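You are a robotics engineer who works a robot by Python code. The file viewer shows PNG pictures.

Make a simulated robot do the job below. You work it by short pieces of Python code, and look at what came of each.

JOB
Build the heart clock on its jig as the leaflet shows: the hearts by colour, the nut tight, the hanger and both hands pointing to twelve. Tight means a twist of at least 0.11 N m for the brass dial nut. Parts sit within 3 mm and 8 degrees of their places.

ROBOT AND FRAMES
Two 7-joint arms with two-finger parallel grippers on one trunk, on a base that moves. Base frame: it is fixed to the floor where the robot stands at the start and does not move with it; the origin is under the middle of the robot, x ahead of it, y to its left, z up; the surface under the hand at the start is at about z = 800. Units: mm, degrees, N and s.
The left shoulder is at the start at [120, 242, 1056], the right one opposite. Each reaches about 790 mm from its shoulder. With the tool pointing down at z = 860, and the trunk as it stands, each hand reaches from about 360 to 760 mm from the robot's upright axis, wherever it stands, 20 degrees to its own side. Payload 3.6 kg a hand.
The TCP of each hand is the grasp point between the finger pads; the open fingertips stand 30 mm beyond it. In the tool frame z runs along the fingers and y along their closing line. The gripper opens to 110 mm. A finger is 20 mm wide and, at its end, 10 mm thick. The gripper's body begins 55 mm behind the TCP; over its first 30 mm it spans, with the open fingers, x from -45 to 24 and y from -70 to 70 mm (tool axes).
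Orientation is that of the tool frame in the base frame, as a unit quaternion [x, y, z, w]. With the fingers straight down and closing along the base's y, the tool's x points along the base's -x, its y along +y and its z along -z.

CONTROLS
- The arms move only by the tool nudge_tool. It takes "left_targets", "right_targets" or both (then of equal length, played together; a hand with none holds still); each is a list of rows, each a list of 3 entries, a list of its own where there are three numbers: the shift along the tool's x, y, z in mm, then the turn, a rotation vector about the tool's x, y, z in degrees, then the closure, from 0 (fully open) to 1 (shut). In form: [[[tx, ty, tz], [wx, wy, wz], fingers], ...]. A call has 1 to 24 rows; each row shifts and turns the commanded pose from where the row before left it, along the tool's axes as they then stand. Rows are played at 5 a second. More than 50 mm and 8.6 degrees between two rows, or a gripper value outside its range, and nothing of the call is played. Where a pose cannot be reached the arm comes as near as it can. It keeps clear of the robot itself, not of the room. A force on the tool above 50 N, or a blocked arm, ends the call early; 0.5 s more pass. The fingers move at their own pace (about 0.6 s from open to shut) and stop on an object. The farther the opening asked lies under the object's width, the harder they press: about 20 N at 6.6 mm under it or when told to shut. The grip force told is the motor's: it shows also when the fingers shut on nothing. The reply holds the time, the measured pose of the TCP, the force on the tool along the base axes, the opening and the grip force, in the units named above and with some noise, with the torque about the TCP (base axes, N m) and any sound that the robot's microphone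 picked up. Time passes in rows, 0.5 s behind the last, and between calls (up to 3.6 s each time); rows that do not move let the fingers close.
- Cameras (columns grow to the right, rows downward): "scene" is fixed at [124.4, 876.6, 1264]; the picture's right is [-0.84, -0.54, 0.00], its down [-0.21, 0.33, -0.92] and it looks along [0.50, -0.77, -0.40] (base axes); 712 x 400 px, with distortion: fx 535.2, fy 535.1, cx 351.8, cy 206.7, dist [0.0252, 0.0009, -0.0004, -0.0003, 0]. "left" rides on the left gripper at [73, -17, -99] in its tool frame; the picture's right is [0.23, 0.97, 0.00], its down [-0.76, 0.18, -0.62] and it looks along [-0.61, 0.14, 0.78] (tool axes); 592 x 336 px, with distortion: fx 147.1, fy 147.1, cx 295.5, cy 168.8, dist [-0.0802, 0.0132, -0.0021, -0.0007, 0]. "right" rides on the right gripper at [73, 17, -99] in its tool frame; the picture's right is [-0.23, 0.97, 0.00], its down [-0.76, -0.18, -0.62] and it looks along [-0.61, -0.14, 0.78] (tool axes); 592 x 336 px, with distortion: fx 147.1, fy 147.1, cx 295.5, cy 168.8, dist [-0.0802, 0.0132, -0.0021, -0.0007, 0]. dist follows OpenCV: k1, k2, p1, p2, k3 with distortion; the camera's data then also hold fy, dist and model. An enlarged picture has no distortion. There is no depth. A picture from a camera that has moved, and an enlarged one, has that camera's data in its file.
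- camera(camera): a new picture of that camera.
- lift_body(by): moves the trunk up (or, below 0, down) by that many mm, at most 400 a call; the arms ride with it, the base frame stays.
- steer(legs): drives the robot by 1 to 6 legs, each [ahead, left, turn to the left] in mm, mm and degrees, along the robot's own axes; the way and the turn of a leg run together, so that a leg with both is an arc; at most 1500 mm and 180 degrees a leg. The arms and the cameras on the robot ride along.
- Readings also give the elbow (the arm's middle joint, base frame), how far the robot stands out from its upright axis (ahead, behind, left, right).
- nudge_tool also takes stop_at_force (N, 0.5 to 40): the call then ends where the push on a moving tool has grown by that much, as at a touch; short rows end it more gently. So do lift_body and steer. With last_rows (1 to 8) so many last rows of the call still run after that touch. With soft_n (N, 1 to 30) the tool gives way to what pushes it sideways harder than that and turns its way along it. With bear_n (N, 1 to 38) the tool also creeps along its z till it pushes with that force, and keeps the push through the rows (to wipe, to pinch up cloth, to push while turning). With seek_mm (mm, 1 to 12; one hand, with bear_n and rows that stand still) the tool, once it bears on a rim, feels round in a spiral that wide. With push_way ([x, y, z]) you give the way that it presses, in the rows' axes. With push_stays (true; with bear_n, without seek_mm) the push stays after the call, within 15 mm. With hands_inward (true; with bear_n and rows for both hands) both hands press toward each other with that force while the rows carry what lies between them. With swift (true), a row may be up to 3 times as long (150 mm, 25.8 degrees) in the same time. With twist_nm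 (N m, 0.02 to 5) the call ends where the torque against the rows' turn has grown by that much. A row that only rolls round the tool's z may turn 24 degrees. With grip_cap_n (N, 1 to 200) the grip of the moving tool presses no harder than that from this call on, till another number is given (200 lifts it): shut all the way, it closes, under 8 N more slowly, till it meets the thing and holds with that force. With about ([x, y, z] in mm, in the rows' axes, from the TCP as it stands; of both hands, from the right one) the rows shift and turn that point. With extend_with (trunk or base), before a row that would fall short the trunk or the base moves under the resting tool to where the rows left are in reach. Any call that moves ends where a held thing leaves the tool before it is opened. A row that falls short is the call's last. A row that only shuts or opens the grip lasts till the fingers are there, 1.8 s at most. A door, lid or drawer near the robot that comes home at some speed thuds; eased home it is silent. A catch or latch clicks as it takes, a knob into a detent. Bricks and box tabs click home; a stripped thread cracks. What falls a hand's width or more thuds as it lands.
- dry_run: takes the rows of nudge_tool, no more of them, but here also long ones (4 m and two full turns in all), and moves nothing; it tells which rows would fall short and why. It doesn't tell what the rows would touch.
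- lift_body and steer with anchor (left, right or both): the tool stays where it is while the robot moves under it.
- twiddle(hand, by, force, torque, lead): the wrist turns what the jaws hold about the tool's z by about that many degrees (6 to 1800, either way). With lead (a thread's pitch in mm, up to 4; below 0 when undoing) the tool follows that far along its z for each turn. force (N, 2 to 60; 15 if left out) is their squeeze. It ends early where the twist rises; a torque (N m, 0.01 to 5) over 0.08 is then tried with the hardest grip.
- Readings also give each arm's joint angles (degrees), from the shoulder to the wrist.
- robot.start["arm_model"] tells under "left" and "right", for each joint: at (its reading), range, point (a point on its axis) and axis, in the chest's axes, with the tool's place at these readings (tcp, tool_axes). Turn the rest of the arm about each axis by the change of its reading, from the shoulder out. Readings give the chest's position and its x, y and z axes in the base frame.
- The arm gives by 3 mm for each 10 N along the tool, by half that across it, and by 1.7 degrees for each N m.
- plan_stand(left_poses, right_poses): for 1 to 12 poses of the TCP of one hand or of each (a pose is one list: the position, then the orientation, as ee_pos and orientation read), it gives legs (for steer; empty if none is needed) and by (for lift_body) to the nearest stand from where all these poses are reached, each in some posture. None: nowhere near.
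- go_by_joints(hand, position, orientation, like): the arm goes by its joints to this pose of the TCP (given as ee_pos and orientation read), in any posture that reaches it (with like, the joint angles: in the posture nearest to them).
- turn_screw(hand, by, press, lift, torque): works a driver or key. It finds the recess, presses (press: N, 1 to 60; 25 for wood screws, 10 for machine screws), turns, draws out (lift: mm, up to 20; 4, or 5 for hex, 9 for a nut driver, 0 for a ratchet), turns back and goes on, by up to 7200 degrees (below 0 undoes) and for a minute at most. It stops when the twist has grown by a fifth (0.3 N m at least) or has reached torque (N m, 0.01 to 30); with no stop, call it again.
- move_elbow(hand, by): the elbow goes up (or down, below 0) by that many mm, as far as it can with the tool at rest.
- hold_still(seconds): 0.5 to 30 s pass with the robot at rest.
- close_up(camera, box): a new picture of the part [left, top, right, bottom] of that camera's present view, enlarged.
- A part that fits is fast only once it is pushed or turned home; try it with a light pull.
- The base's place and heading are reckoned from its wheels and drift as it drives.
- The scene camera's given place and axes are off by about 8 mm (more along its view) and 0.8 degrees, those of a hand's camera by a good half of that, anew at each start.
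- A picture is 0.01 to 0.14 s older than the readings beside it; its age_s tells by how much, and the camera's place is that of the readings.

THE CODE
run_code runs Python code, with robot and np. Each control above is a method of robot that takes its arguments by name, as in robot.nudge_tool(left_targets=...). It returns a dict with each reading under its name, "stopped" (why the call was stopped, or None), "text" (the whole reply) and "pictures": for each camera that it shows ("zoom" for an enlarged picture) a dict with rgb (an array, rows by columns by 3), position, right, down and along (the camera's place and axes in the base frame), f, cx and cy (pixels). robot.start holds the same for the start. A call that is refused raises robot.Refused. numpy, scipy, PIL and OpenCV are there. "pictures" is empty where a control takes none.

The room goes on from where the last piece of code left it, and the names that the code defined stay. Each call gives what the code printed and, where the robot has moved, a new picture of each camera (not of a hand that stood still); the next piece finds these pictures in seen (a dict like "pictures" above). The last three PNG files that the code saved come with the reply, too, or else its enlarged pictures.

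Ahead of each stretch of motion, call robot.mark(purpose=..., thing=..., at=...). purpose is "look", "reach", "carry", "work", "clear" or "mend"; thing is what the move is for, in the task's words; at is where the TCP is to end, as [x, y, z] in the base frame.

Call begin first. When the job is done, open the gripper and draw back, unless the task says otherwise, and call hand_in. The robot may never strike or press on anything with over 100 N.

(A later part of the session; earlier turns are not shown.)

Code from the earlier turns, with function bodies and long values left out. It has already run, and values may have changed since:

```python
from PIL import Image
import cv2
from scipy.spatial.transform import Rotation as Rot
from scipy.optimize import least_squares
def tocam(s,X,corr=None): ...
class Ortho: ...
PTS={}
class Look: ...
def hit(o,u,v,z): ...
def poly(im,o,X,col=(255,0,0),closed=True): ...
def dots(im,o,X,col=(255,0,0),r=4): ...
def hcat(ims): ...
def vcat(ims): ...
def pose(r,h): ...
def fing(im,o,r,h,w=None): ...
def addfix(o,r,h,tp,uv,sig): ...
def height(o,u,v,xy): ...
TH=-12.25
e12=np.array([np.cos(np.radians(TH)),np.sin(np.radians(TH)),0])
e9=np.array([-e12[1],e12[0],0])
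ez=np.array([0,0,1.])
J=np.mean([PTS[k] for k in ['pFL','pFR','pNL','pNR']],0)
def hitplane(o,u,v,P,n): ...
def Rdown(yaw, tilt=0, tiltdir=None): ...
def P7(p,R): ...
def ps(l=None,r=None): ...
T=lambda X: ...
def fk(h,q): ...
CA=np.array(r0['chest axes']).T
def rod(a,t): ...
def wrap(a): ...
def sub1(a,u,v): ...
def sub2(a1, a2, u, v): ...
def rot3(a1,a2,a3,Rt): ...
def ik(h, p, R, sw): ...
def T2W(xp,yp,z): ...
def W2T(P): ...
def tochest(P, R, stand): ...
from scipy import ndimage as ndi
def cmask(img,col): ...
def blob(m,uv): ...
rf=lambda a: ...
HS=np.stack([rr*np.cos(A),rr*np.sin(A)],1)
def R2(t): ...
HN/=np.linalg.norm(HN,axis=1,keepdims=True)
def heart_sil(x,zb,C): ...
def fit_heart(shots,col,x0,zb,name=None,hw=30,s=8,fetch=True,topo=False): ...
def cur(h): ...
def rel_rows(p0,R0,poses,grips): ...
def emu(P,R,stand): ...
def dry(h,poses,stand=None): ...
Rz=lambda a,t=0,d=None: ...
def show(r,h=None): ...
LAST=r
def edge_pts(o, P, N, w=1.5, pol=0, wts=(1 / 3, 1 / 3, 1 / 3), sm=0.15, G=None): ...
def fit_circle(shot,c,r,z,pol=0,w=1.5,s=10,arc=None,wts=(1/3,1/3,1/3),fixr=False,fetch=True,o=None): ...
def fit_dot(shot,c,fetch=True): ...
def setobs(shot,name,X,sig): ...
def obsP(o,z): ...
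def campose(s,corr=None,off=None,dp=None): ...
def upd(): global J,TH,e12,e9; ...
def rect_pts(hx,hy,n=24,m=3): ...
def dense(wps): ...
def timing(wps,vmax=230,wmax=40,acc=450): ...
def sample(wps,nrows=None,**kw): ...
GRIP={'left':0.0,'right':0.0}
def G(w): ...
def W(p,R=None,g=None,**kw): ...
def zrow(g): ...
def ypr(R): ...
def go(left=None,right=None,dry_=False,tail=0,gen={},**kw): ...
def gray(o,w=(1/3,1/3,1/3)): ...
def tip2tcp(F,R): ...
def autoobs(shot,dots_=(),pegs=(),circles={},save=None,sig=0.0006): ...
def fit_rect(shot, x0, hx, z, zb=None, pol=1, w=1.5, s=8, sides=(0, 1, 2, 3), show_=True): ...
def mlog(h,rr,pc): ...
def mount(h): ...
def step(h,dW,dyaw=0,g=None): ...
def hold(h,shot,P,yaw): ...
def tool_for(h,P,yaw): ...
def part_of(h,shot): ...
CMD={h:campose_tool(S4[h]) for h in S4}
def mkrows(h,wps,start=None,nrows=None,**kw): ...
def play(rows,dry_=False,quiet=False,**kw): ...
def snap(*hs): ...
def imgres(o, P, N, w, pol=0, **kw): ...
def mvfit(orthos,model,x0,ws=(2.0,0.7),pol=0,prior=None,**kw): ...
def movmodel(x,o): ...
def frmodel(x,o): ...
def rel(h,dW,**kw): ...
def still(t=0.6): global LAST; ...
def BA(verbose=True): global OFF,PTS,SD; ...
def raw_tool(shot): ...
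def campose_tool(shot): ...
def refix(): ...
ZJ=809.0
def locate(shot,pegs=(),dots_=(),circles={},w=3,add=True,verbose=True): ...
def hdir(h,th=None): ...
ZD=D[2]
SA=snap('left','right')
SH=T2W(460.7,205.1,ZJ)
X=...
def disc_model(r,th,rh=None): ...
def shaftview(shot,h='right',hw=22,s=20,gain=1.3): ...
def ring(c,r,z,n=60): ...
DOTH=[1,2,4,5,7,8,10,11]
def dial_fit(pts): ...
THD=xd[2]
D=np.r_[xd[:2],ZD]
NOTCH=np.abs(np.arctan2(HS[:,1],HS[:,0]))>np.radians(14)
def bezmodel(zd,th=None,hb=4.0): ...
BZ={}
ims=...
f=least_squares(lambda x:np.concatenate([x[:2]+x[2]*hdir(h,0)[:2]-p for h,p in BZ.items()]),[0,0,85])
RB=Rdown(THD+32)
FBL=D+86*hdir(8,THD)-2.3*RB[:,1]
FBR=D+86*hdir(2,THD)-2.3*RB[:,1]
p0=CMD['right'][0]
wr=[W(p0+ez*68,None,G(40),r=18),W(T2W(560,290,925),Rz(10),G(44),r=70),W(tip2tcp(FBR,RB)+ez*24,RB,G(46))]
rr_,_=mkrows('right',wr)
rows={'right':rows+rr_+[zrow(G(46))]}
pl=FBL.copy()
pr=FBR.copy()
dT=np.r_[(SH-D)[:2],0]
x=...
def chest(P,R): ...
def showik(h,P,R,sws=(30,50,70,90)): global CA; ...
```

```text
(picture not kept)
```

```python
RB=Rdown(THD+30)
FBL=D+86*hdir(8,THD)-2.3*RB[:,1]; FBR=D+86*hdir(2,THD)-2.3*RB[:,1]
pl=FBL.copy(); pl[2]=ZD+32; pr=FBR.copy(); pr[2]=ZD+32.3
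robot.mark(purpose='reach',thing='dial',at=pl.tolist())
rl,_=mkrows('left',[W(pl+ez*10,RB,G(44),r=8),W(pl+ez*3,RB,G(43),v=40)],nrows=5); rr_,_=mkrows('right',[W(pr+ez*10,RB,G(44),r=8),W(pr+ez*3,RB,G(43),v=40)],nrows=5)
dn=lambda d,g:[[0,0,float(d)],[0,0,0],float(g)]
r=play({'left':rl+[dn(1.5,G(43))]*4,'right':rr_+[dn(1.5,G(43))]*4},stop_at_force=2.5)
SK=snap('left','right')
CMD['right']=locate(SK['right'],dots_=['d4','d5','d7','d8','d10','d1','d11'])
CMD['left']=locate(SK['left'],dots_=['d4','d5','d7','d8','d2','d1'])
print(W2T(CMD['left'][0]-pl),W2T(CMD['right'][0]-pr))
hcat([Look(SK['left'],FBL,40,800,up=-RB[:,0]).pil(1.2),Look(SK['right'],FBR,40,800,up=-RB[:,0]).pil(1.2)]).save('o1.png')
```

```text
[9 rows] t=42.6 stopped=stopped in row 9 (right hand): the force on the tool changed by as much as was asked; the commanded pose now lies on the row's line, as far along as the tool got {"left joints allow a turn about the tool's z of": [330.0, -50.0], "right joints allow a turn about the tool's z of": [360.0, 0.0], 'stopped in row 9 (right hand)': "the force on the tool changed by as much as was asked; the commanded pose now lies on the row's line, as far along as the tool got"}
   left T [526.29 556.98 851.8 ] ypr [30.64 -0.11  0.02] F [0.3, 0.3, -0.3] M [-0.05, 0.0, -0.02] w 44.1 gf 0.1 q [121, 62, -108, 126, 122, -98, 123]
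   right T [615.15 408.94 853.  ] ypr [30.4   0.02  0.11] F [1.0, -0.5, -0.2] M [-0.01, 0.0, -0.03] w 43.9 gf 0.0 q [114, -11, -102, 63, -108, 98, -166]
snap left T [526.38 555.9  851.33] [30.61 -0.13  0.03] minus cmd [ 0.09 -1.07 -0.47] [ 0.    0.02 -0.03] age 0.131
snap right T [616.15 407.89 851.52] [30.42  0.07  0.01] minus cmd [ 0.99 -1.05 -1.48] [-0.08 -0.08  0.02] age 0.13
rej d1 3.4 4.4
locate right ['d4', 'd5', 'd7', 'd8', 'd10', 'd11'] dp [ 1.13 -0.97 -0.78  0.01  0.11 -0.03] res 0.5 T [614.54 408.82 851.52] [30.51  0.08  0.08] minus cmd [-0.61 -0.12 -1.48]
rej d8 1.59 1.4
locate left ['d4', 'd5', 'd7', 'd2', 'd1'] dp [ 0.44  0.01 -0.27  0.03  0.06 -0.  ] res 0.4 T [525.85 556.12 851.56] [30.65 -0.17  0.06] minus cmd [-0.44 -0.85 -0.24]
[ 0.08 -0.19 -0.05] [ 1.92  0.97 -0.39]
at 43 s; pictures: scene, right, left, o1.png
```

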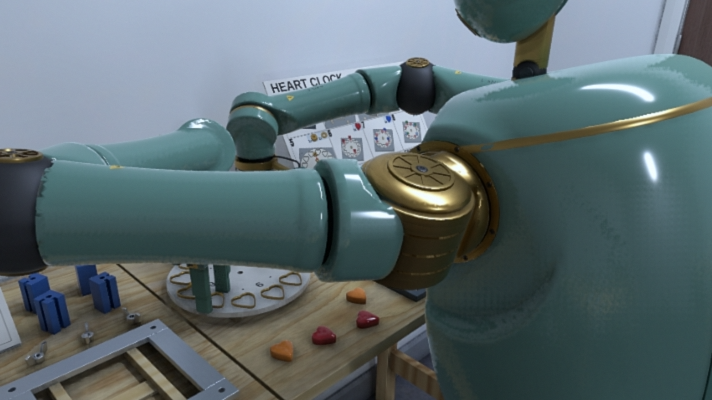

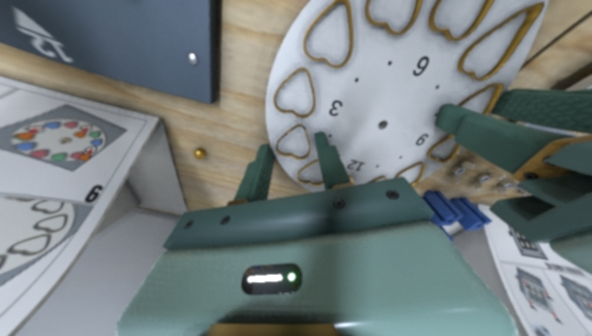

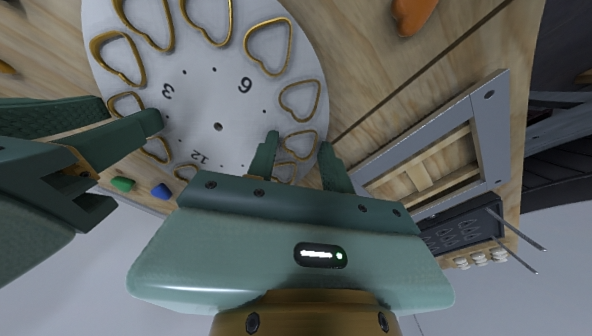

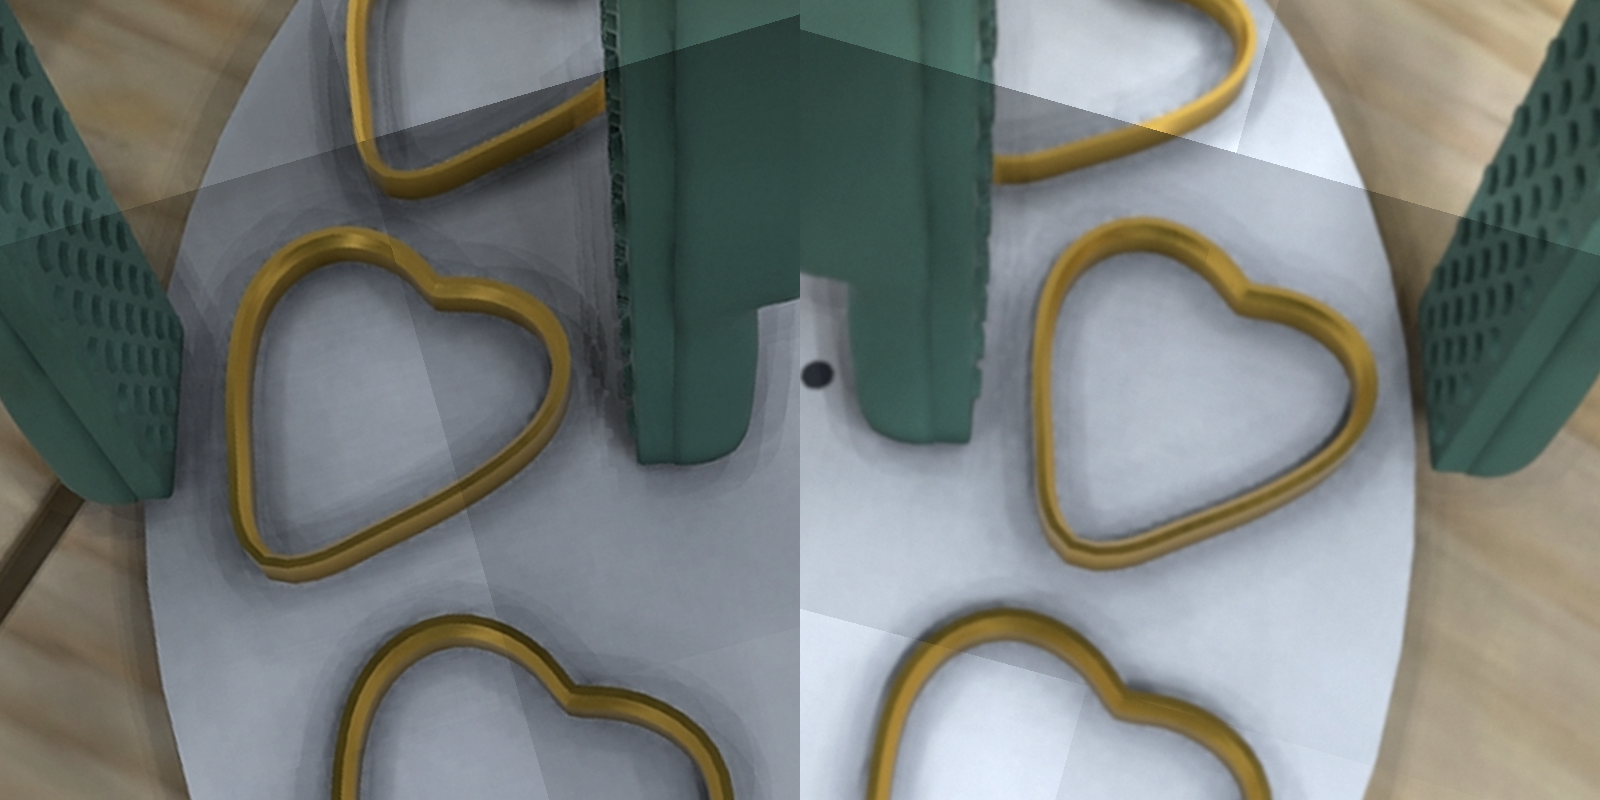

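```python
robot.mark(purpose='reach',thing='dial',at=CMD['left'][0].tolist())
r=play({'left':[dn(0.2,G(38)),zrow(1)],'right':[zrow(G(38)),zrow(1)]})
SL=snap('left','right')
CMD['right']=locate(SL['right'],dots_=['d4','d5','d7','d8','d10','d11'],add=False)
CMD['left']=locate(SL['left'],dots_=['d4','d5','d7','d2','d1'],add=False)
hcat([Look(SL['left'],FBL,40,800,up=-RB[:,0]).pil(1.2),Look(SL['right'],FBR,40,800,up=-RB[:,0]).pil(1.2)]).save('o1.png')
```

```text
[2 rows] t=43.2 stopped=None {"left joints allow a turn about the tool's z of": [330.0, -50.0], "right joints allow a turn about the tool's z of": [360.0, 0.0]}
   left T [526.44 557.22 851.6 ] ypr [30.28 -0.19  0.26] F [0.3, 2.2, 0.3] M [0.07, 0.03, 0.13] w 34.0 gf 20.1 q [121, 62, -108, 126, 122, -98, 123]
   right T [614.92 409.09 853.1 ] ypr [30.28  0.08 -0.24] F [0.1, -1.6, -0.1] M [0.06, 0.05, -0.03] w 33.5 gf 20.3 q [114, -12, -102, 63, -108, 98, -166]
snap left T [526.06 558.22 852.3 ] [30.42 -0.12  0.16] minus cmd [0.21 2.1  0.94] [ 0.11 -0.01 -0.23] age 0.113
snap right T [615.33 408.62 851.82] [30.43  0.12 -0.36] minus cmd [ 0.79 -0.2   0.29] [-0.4  -0.17 -0.08] age 0.112
locate right ['d4', 'd5', 'd7', 'd8', 'd10', 'd11'] dp [ 0.72 -0.4  -0.14  0.03  0.06  0.03] res 0.7 T [614.65 409.31 851.63] [30.45  0.11 -0.29] minus cmd [0.1  0.48 0.1 ]
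locate left ['d4', 'd5', 'd7', 'd2', 'd1'] dp [-1.58 -1.23 -0.04  0.1   0.03  0.01] res 0.5 T [526.27 556.31 851.48] [30.43 -0.22  0.16] minus cmd [0.43 0.18 0.12]
at 43 s; pictures: scene, right, left, o1.png
```

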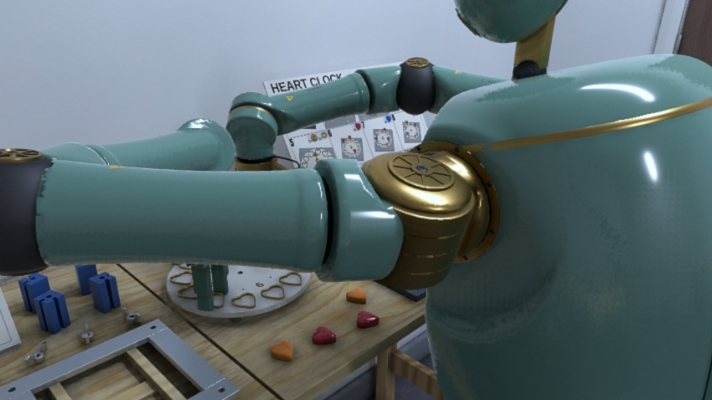

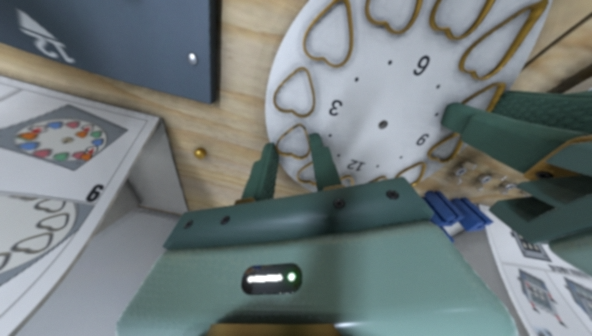

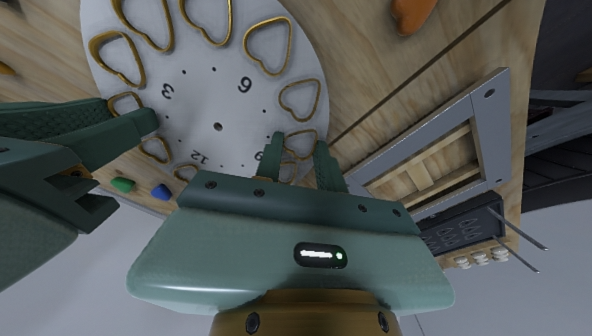

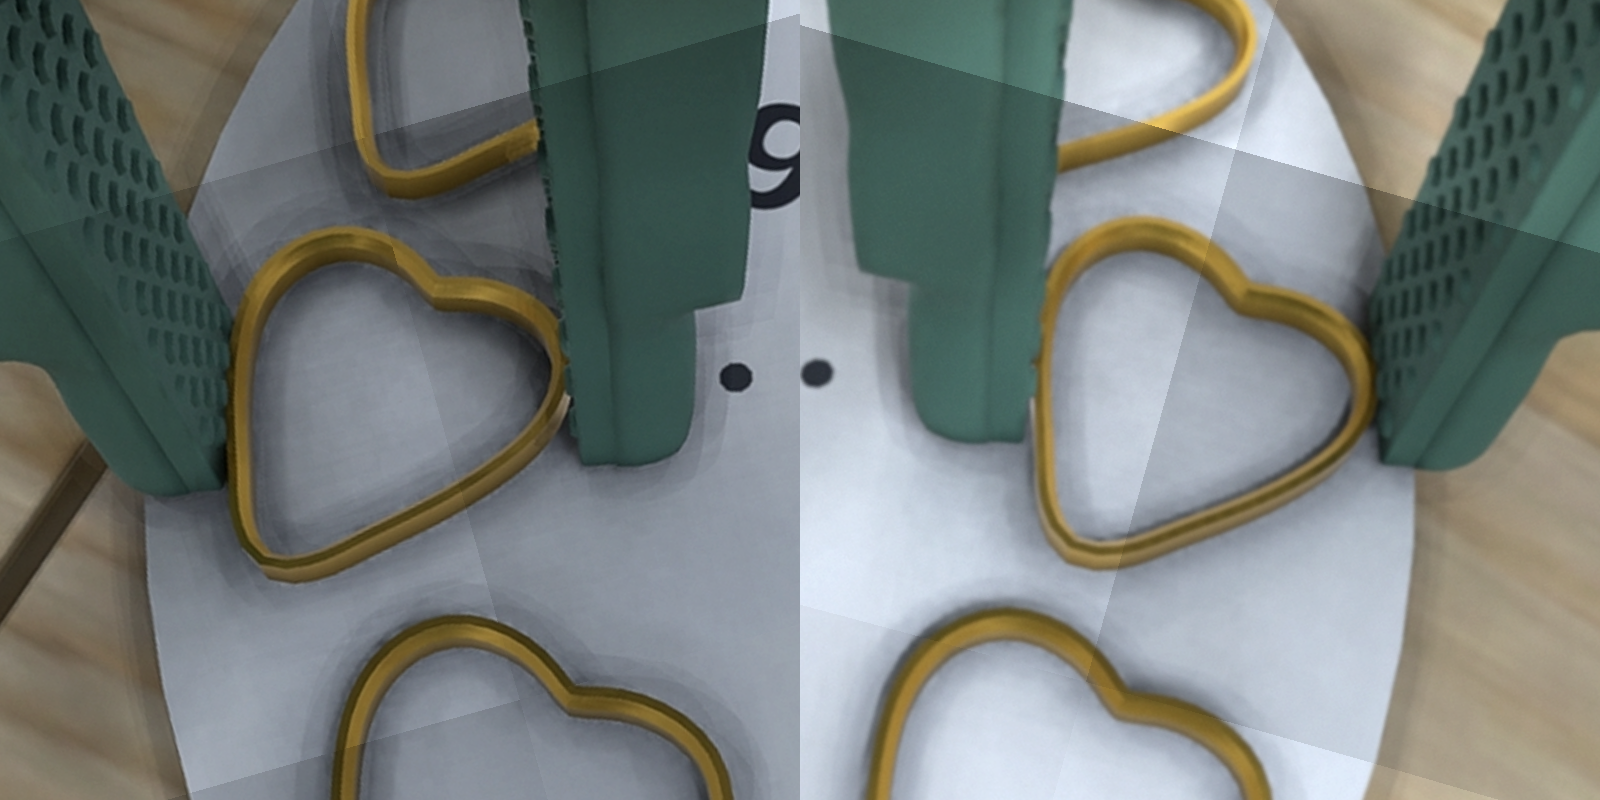

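```python
for h in ('left','right'): hold(h,SL[h],D,THD)
def both(wd,nrows=None,tail=0,gen={},**kw):
    # wd: list of (world shift from now, options); the same shift for both hands
    rows={}
    for h in ('left','right'):
        rows[h]=mkrows(h,[W(CMD[h][0]+np.array(d),**o) for d,o in wd],nrows=nrows,**gen)[0]+[zrow(GRIP[h])]*tail
    return play(rows,**kw)
robot.mark(purpose='carry',thing='dial',at=(CMD['left'][0]+dT+ez*18).tolist())
r=both([(ez*15,dict(v=30))],tail=2)
SM=snap('left','right')
def dial_in_hand(shot,dots_):
    # dots measured in the picture against the held model: offset in the dial's plane, scale tells a height change
    P_,yaw_,Q=part_of(shot.cam,shot); out={}
    for h in dots_:
        a=np.radians(-30*h); X0=P_+Q@np.array([np.cos(a),np.sin(a),0])*50.74; X,r_,c_=fit_dot(shot,X0); out[h]=(X-X0)[:2]
    print(shot.cam,'dial',W2T(P_),'yaw',round(yaw_-TH,2),'tilt',np.degrees(Q[2,:2]),{h:v for h,v in out.items()})
dial_in_hand(SM['left'],[4,5,7,1]); dial_in_hand(SM['right'],[4,5,7,8,10])
Image.new('RGB',(8,8)).save('o1.png')
```

```text
held left [  0.47 -83.53  31.63]
held right [ 2.36 88.23 31.57]
[5 rows] t=44.3 stopped=None {"left joints allow a turn about the tool's z of": [330.0, -50.0], "right joints allow a turn about the tool's z of": [360.0, 0.0]}
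   left T [526.8  555.55 866.6 ] ypr [30.17 -0.17  0.38] F [0.0, -0.1, -2.3] M [0.07, 0.03, 0.0] w 34.0 gf 20.1 q [124, 62, -108, 126, 126, -100, 124]
   right T [615.9  407.87 866.4 ] ypr [30.42  0.1  -0.13] F [-0.2, -0.5, -0.4] M [0.11, 0.02, 0.02] w 33.6 gf 20.1 q [115, -11, -101, 64, -107, 99, -167]
snap left T [524.92 555.86 865.7 ] [30.24 -0.27  0.25] minus cmd [-1.36 -0.45 -0.78] [ 0.07  0.07 -0.19] age 0.125
snap right T [615.76 407.47 865.56] [30.49  0.09 -0.19] minus cmd [ 1.11 -1.83 -1.06] [0.08 0.05 0.04] age 0.124
left dial [566.4  483.5  833.73] yaw 0.14 tilt [-0.09  0.05] {4: array([0.29, 0.28]), 5: array([0.2 , 0.18]), 7: array([0.03, 0.  ]), 1: array([0.19, 0.38])}
right dial [569.06 482.24 833.69] yaw 0.37 tilt [-0.07  0.07] {4: array([ 0.02, -0.04]), 5: array([-0.02,  0.  ]), 7: array([-0.01, -0.  ]), 8: array([ 0.02, -0.02]), 10: array([0.08, 0.  ])}
at 44 s; pictures: scene, right, left, o1.png
```

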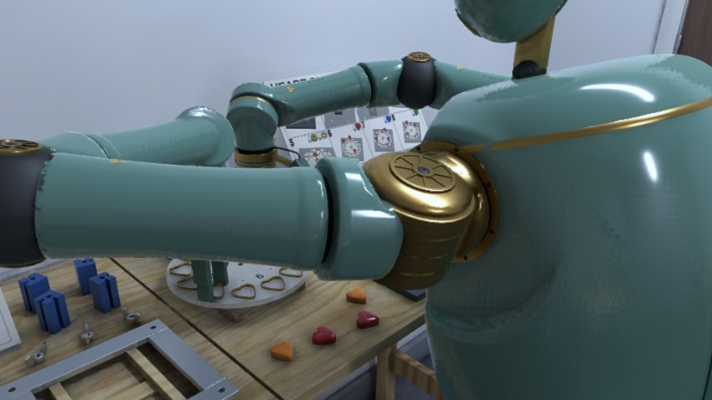

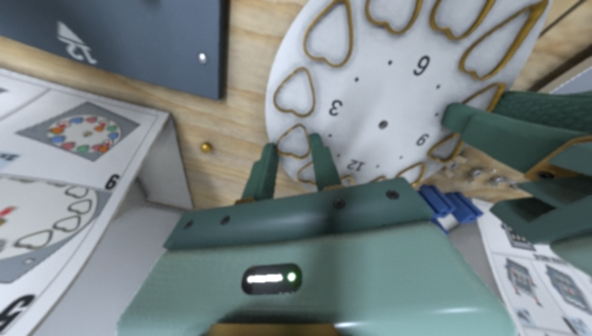

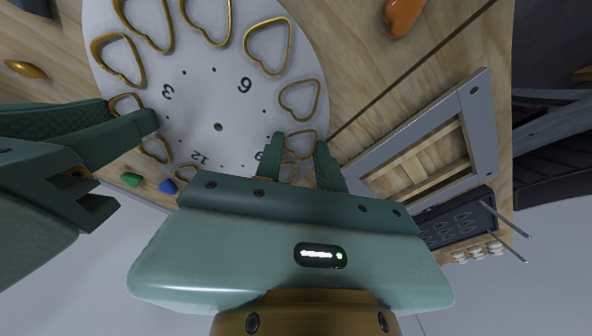

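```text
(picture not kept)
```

```python
dm=T2W(500,352,0)-np.r_[D[:2],0]
r=both([(ez*35+dm*0.15,dict(r=40)),(dm+ez*50,{})],gen=dict(vmax=130,acc=220),tail=1)
SN=snap('left','right')
dial_in_hand(SN['left'],[4,5,7,1]); dial_in_hand(SN['right'],[4,5,7,8,10])
Ortho(SN['right'],828,SH[:2]+e12[:2]*10,(75,75),6).pil(None,1.2).save('o1.png')
```

```text
[11 rows] t=46.7 stopped=None {"left joints allow a turn about the tool's z of": [360.0, -60.0], "right joints allow a turn about the tool's z of": [360.0, -20.0]}
   left T [457.96 424.2  915.7 ] ypr [30.42  0.1  -0.13] F [-0.8, 2.6, 0.8] M [-0.15, -0.04, 0.08] w 34.0 gf 19.9 q [133, 39, -104, 136, 134, -93, 150]
   right T [546.47 275.88 917.2 ] ypr [30.42  0.17 -0.38] F [-0.6, -1.7, -2.2] M [-0.11, -0.07, 0.01] w 33.5 gf 19.8 q [124, 16, -98, 105, -106, 100, -154]
snap left T [457.88 425.06 915.62] [30.45 -0.03 -0.15] minus cmd [-0.37  0.82 -0.87] [-0.24 -0.28  0.02] age 0.122
snap right T [547.09 277.09 915.85] [30.34  0.06 -0.48] minus cmd [ 0.48 -0.15 -0.77] [-0.19 -0.02 -0.1 ] age 0.121
left dial [499.79 352.74 884.24] yaw 0.34 tilt [ 0.33 -0.18] {4: array([0.06, 0.21]), 5: array([-0.02,  0.26]), 7: array([-0.06,  0.07]), 1: array([ 0.48, -0.17])}
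right dial [500.65 351.83 883.55] yaw 0.22 tilt [ 0.06 -0.19] {4: array([ 0.13, -0.44]), 5: array([ 0.23, -0.67]), 7: array([ 0.16, -1.28]), 8: array([ 0. , -1.3]), 10: array([-0.12, -0.72])}
at 47 s; pictures: scene, right, left, o1.png
```

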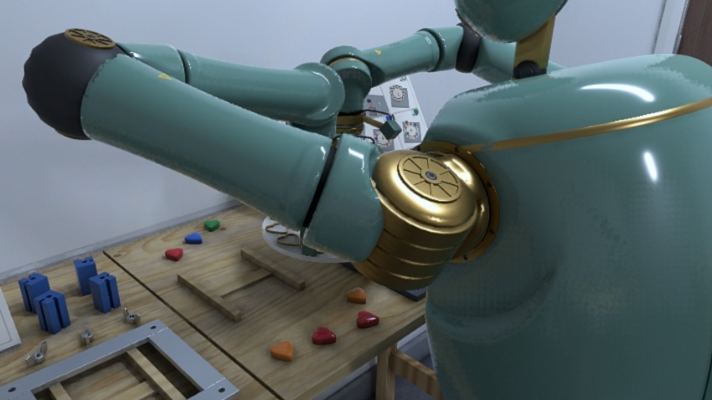

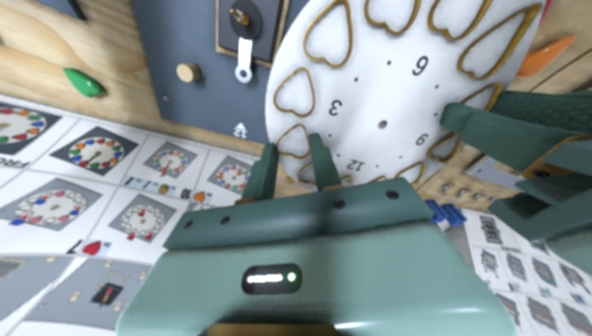

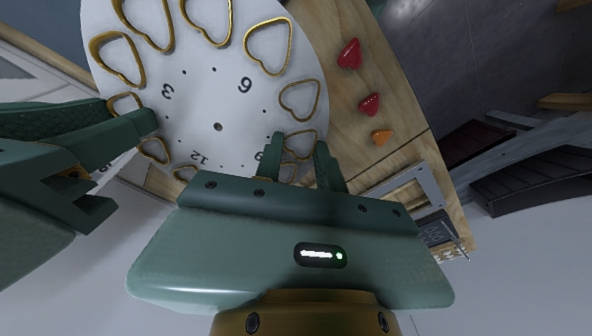

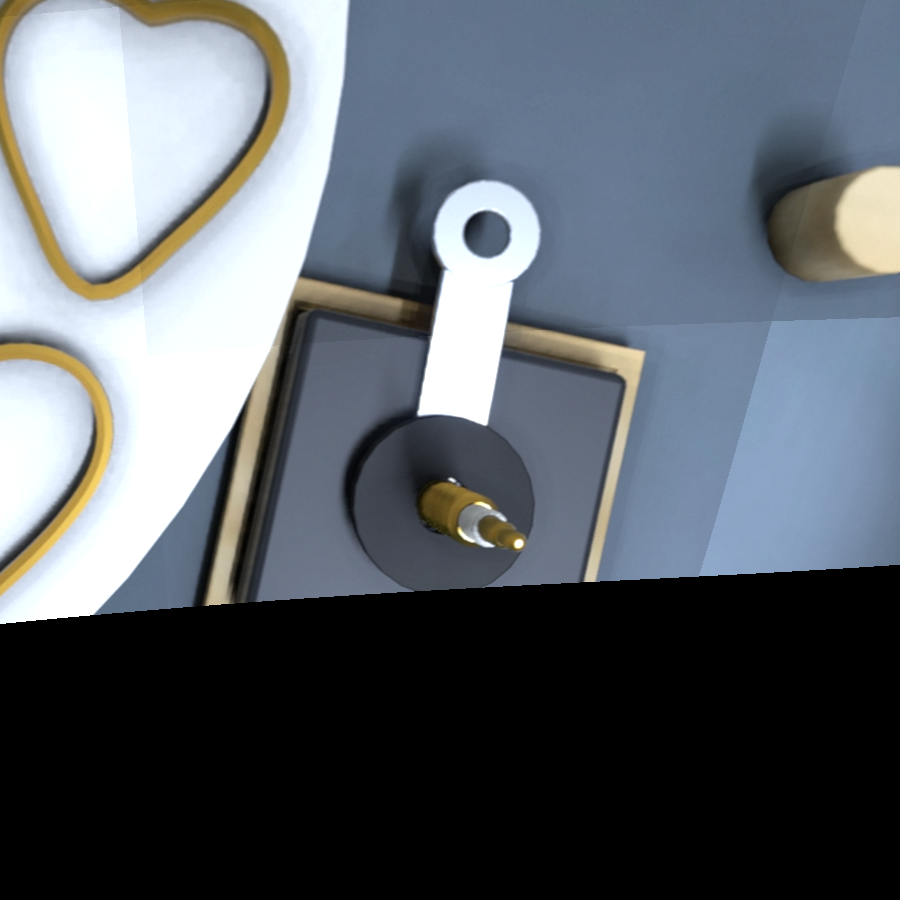

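```python
s=SN['right']; o=Ortho(s,828,SH[:2]+e12[:2]*10,(75,75),6)
man={'fFR':o.n(644.5,351)}; tipd=o.n(519,543.5)
def locate2(shot,extra,pegs=(),w=3):
    D_=[(n,d,0.001) for n,d in extra.items()]
    for n in pegs:
        X,r_,e,im=fit_circle(shot,PTS[n],8.9,PTS[n][2],pol=-1,s=8,w=w); d=tocam(shot,X); D_.append((n,d/np.linalg.norm(d),0.0008)); print(n,r_,e)
    def res(dp):
        C,R=campose(shot,dp=dp); r=[dp/np.array([.7]*3+[.1]*3)]
        for n,d,sg in D_: q=R@(PTS[n]-C); r.append((q/np.linalg.norm(q)-d)/sg)
        return np.concatenate(r)
    f=least_squares(res,np.zeros(6)); shot.dp=f.x; print(f.x,np.abs(f.fun[6:]).max())
locate2(s,man,['pFR'])
C,R=campose(s); d=R.T@tipd; Xt=C+d*(ZJ+59-C[2])/d[2]; print('tip',W2T(Xt),W2T(Xt-SH))
x,hx,e,im3=fit_rect(s,[SH[0],SH[1],TH],27.8,ZJ+15,None,pol=0,w=1.2,sides=(0,1,3)); print(W2T(np.r_[x[:2],0]),x[2]-TH,hx,e)
X,r_,e,im=fit_circle(s,SH+e12*46,9,827,pol=-1,s=8,w=3); print('hanger',W2T(X-Xt),np.degrees(np.arctan2(*W2T(X-Xt)[[1,0]])))
dial_in_hand(s,[4,5,7,8,10]); im3.save('o1.png')
```

```text
pFR 8.765524009994886 0.044214735927981946
[-0.03 -0.31 -0.65  0.05 -0.02 -0.  ] 0.6922362367309809
tip [460.84 204.57 868.  ] [ 0.14 -0.53 59.  ]
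code31:15: RuntimeWarning: divide by zero encountered in divide
  Z=np.where(f&(zb is not None),zb or z,z); t,st=edge_pts(o,np.c_[Pw,Z],Nw,ww,pol); Wt=np.clip(st/np.percentile(st,60),0,1)
code31:15: RuntimeWarning: invalid value encountered in divide
  Z=np.where(f&(zb is not None),zb or z,z); t,st=edge_pts(o,np.c_[Pw,Z],Nw,ww,pol); Wt=np.clip(st/np.percentile(st,60),0,1)
Traceback (most recent call last):
  File "code68", line 15, in <module>
    x,hx,e,im3=fit_rect(s,[SH[0],SH[1],TH],27.8,ZJ+15,None,pol=0,w=1.2,sides=(0,1,3)); print(W2T(np.r_[x[:2],0]),x[2]-TH,hx,e)
               ~~~~~~~~^^^^^^^^^^^^^^^^^^^^^^^^^^^^^^^^^^^^^^^^^^^^^^^^^^^^^^^^^^^^^^
  File "code31", line 17, in fit_rect
    ff=least_squares(lambda d:(Jm@d-t)*Wt,np.zeros(4),loss='cauchy',f_scale=0.15); x=x+ff.x[:3]
ValueError: Residuals are not finite in the initial point.
at 47 s; pictures: none, as the robot has not moved
```

```python
SH=T2W(460.8,204.6,ZJ)
Pd=(part_of('left',SN['left'])[0]+part_of('right',SN['right'])[0])/2; print(W2T(Pd))
dm=np.r_[(SH-Pd)[:2],-2.0]
rows={}
for h,dz in (('left',-0.6),('right',0.2)):
    rows[h]=mkrows(h,[W(CMD[h][0]+dm+ez*dz+(e9*0.2 if h=='left' else -e9*0.2))],vmax=130,acc=220)[0]+[zrow(1)]*2
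r=play(rows)
SO=snap('left','right')
dial_in_hand(SO['left'],[4,5,7,1]); dial_in_hand(SO['right'],[4,5,7,8,10])
hcat([Ortho(SO['left'],ZJ+1,J[:2],190,2.2).pil(None,1.4,0.8),Ortho(SO['right'],ZJ+1,J[:2],190,2.2).pil(None,1.2)]).save('o1.png')
```

```text
[499.87 352.14 884.01]
[11 rows] t=49.1 stopped=None {"left joints allow a turn about the tool's z of": [360.0, -50.0], "right joints allow a turn about the tool's z of": [360.0, -10.0]}
   left T [419.36 275.55 914.4 ] ypr [30.42  0.02  0.11] F [0.9, 0.1, -1.4] M [0.04, -0.02, 0.07] w 34.0 gf 20.2 q [137, 6, -102, 123, 136, -80, 162]
   right T [509.95 129.93 915.9 ] ypr [30.42  0.11 -0.02] F [-0.6, 1.0, -1.7] M [-0.03, 0.0, 0.02] w 33.5 gf 20.1 q [127, 45, -101, 128, -108, 102, -161]
snap left T [418.68 275.9  913.33] [30.36  0.1   0.13] minus cmd [-0.49 -0.99 -0.55] [ 0.06 -0.32 -0.08] age 0.136
snap right T [511.26 130.27 917.07] [30.55  0.08 -0.12] minus cmd [3.72 0.77 2.24] [0.16 0.08 0.11] age 0.134
left dial [460.48 203.66 881.48] yaw 0.25 tilt [0.3  0.13] {4: array([ 2.98, -0.66]), 5: array([ 2.25, -0.6 ]), 7: array([ 1.08, -0.19]), 1: array([3.61, 0.61])}
right dial [464.44 205.02 885.32] yaw 0.43 tilt [-0.11  0.14] {4: array([-0.94, -1.93]), 5: array([-1.15, -2.63]), 7: array([-2.15, -3.83]), 8: array([-0.84,  3.27]), 10: array([-3.52, -2.52])}
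at 49 s; pictures: scene, right, left, o1.png
```

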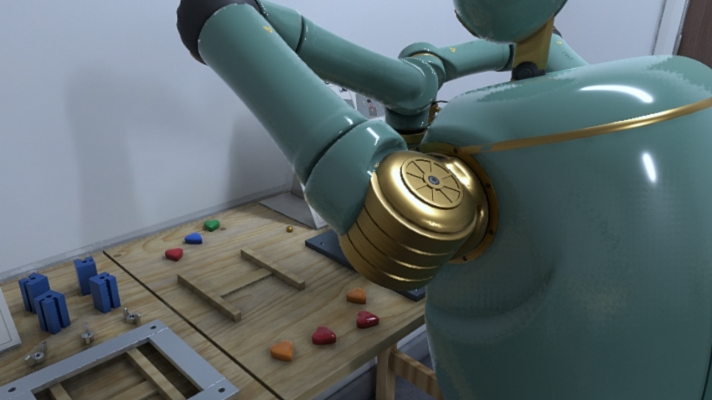

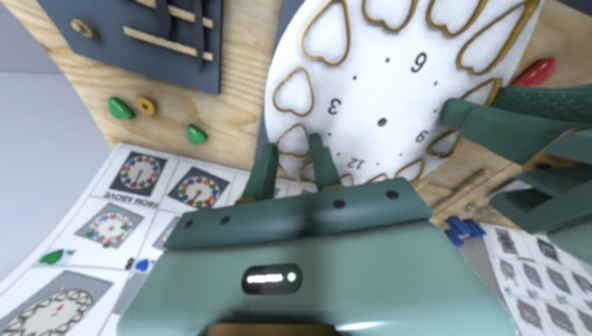

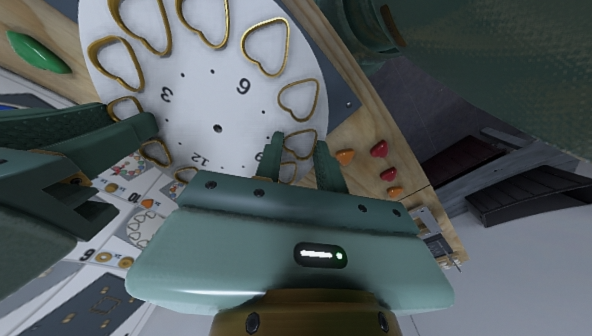

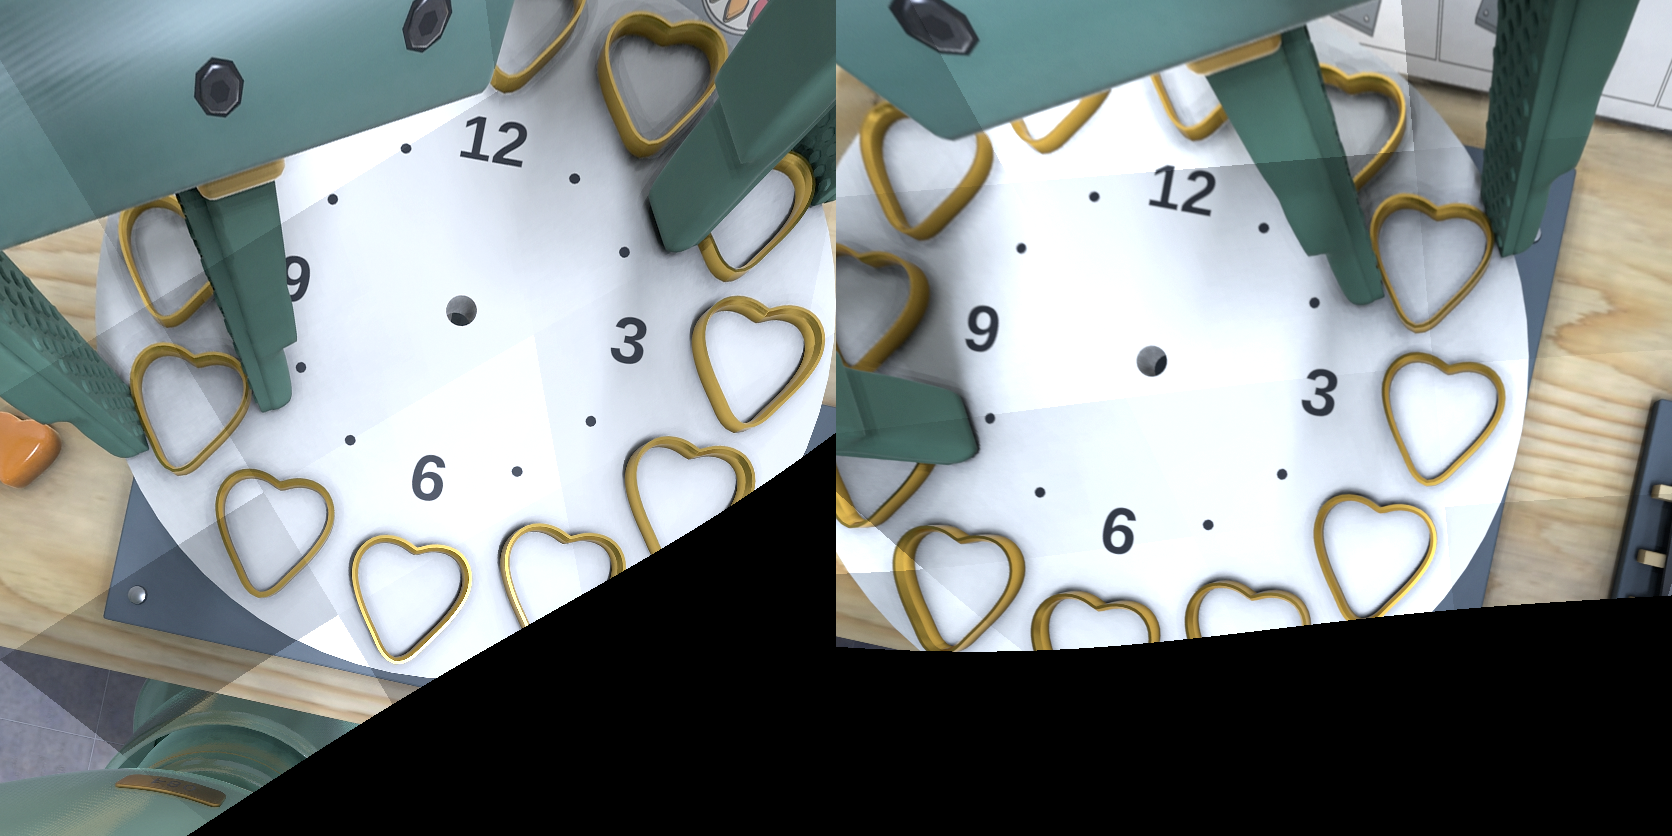

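```python
DOTM={h:np.array([np.cos(np.radians(-30*h)),np.sin(np.radians(-30*h)),0])*50.74 for h in DOTH}
def dial_pnp(shot,guess,show_=False):
    # guess: (P,Q) dial pose in world. finds the printed dots and solves the 6-dof pose
    P0,Q0=guess; o=Ortho(shot,P0[2],P0[:2],66,6); g=cv2.GaussianBlur(o.img.astype(float).mean(2),(0,0),1.0); bg=ndi.median_filter(g[::3,::3],21); bg=cv2.resize(bg,g.shape[::-1])
    m=g<bg*0.62; l,n=ndi.label(m); B=[]
    for k,sl in enumerate(ndi.find_objects(l)):
        a=(l[sl]==k+1); ar=a.sum()/36; hh,ww=a.shape
        if 5.3<ar<10.5 and max(hh,ww)/6<4.2: yy,xx=np.nonzero(a); B.append((xx.mean()+sl[1].start,yy.mean()+sl[0].start))
    Bw=np.array([o.P(*b) for b in B]); obs=[]
    for h,Xm in DOTM.items():
        X=P0+Q0@Xm; dd=np.linalg.norm(Bw[:,:2]-X[:2],axis=1); k=dd.argmin()
        if dd[k]<9: obs.append((h,o.n(*B[k])))
    C,R=campose(shot)
    def res(x):
        Q=Rot.from_rotvec(x[3:],degrees=True).as_matrix()@Q0; r=[]
        for h,d in obs: q=R@(P0+x[:3]+Q@DOTM[h]-C); r.append((q/np.linalg.norm(q)-d)/0.0005)
        return np.concatenate(r)
    f=least_squares(res,np.zeros(6),loss='soft_l1'); Q=Rot.from_rotvec(f.x[3:],degrees=True).as_matrix()@Q0
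    return P0+f.x[:3],Q,[h for h,_ in obs],float(np.abs(f.fun).max())
def grip_report(S):
    for h,hr in (('left',8),('right',2)):
        P_,yaw_,Q=part_of(h,S[h]); P,Q,used,e=dial_pnp(S[h],(P_,Q)); p,R=campose_tool(S[h])
        b=P+Q@(86*hdir(hr,0))
        print(h,used,round(e,1),'dial',W2T(P),'yaw',round(np.degrees(np.arctan2(Q[1,0],Q[0,0]))-TH,2),'slope x,y deg',np.degrees(Q[2,:2]),'bezel in tool',R.T@(b-p),'dial normal in tool',np.degrees((R.T@Q[:,2])[:2]))
for S in (SL,SM,SN,SO): grip_report(S); print()
hcat([Look(SO[h],campose_tool(SO[h])[0]-ez*31,32,800,up=-RB[:,0]).pil(1.2) for h in ('left','right')]).save('o1.png')
```

```text
left [1, 2, 4, 5, 7, 8, 10, 11] 0.4 dial [568.06 484.06 819.55] yaw 0.33 slope x,y deg [ 0.08 -0.06] bezel in tool [ 0.28  2.5  32.18] dial normal in tool [0.25 0.27]
right [1, 2, 4, 5, 7, 8, 10, 11] 0.5 dial [568.04 483.97 819.78] yaw 0.33 slope x,y deg [ 0.03 -0.14] bezel in tool [ 2.58  2.06 31.72] dial normal in tool [-0.16 -0.15]

left [1, 2, 4, 5, 7, 8, 10, 11] 0.5 dial [566.68 483.69 833.36] yaw 0.35 slope x,y deg [0.1  0.18] bezel in tool [ 0.21  2.51 32.26] dial normal in tool [0.44 0.15]
right [1, 2, 4, 5, 7, 8, 10, 11] 15.4 dial [568.96 482.79 832.16] yaw 0.34 slope x,y deg [-0.92  1.  ] bezel in tool [ 2.35  2.75 35.43] dial normal in tool [-0.38 -1.51]

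left [1, 2, 4, 5, 7, 8, 10, 11] 0.4 dial [499.89 352.83 884.21] yaw 0.33 slope x,y deg [ 0.87 -0.19] bezel in tool [ 0.1   2.52 32.32] dial normal in tool [0.69 0.45]
right [1, 2, 4, 5, 7, 8, 10, 11] 0.5 dial [500.2  351.44 883.09] yaw 0.14 slope x,y deg [ 0.66 -0.41] bezel in tool [ 2.48  1.99 31.97] dial normal in tool [0.36 0.21]

left [1, 2, 4, 5, 7, 8, 10, 11] 0.6 dial [462.11 204.56 882.06] yaw 1.36 slope x,y deg [ 0.75 -0.68] bezel in tool [ 0.1   2.41 32.69] dial normal in tool [0.22 1.08]
right [1, 2, 4, 5, 7, 8, 10, 11] 0.5 dial [463.16 203.87 883.44] yaw 1.39 slope x,y deg [ 0.45 -0.8 ] bezel in tool [ 2.8   1.91 32.24] dial normal in tool [-0.08  0.81]
at 49 s; pictures: o1.png
```

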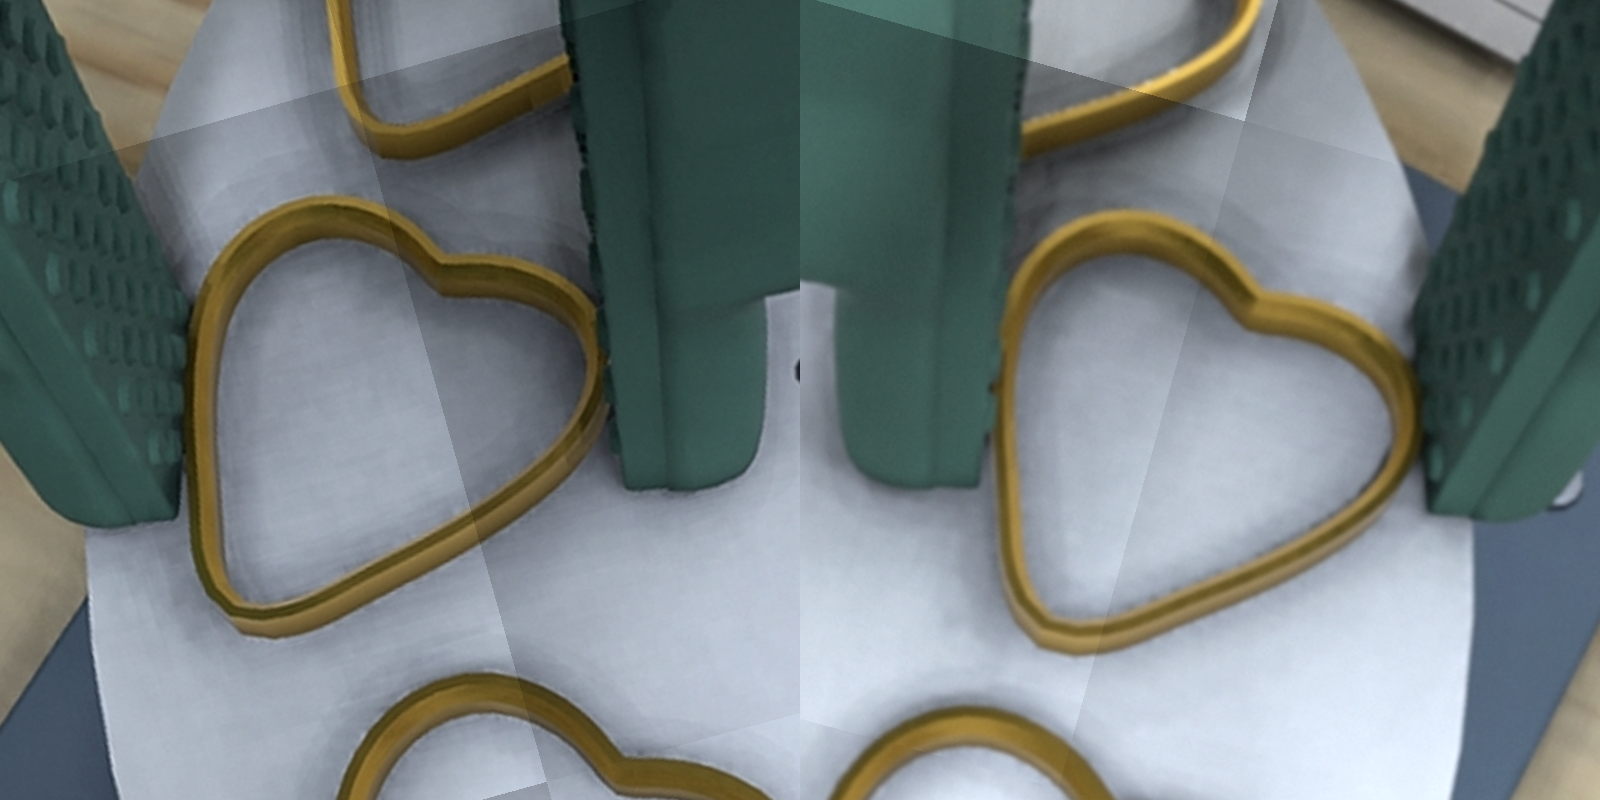

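```python
oa=Ortho(SO['left'],PTS['sNL'][2],PTS['sNL'][:2],25,16); ob=Ortho(SO['right'],PTS['jFR'][2],PTS['jFR'][:2],25,16); oc=Ortho(SO['right'],PTS['nut'][2],PTS['nut'][:2],25,16); od=Ortho(SO['right'],PTS['tFL'][2],PTS['tFL'][:2],25,16)
ims=[]
for o,ns in ((oa,['sNL','jNL']),(ob,['jFR']),(oc,['nut']),(od,['tFL'])):
    im=o.pil(None,1.3,0.85); dots(im,o,[PTS[n] for n in ns]); ims.append(im)
vcat([hcat(ims[:2]),hcat(ims[2:])]).save('o1.png')
```

```text
at 49 s; pictures: o1.png
```

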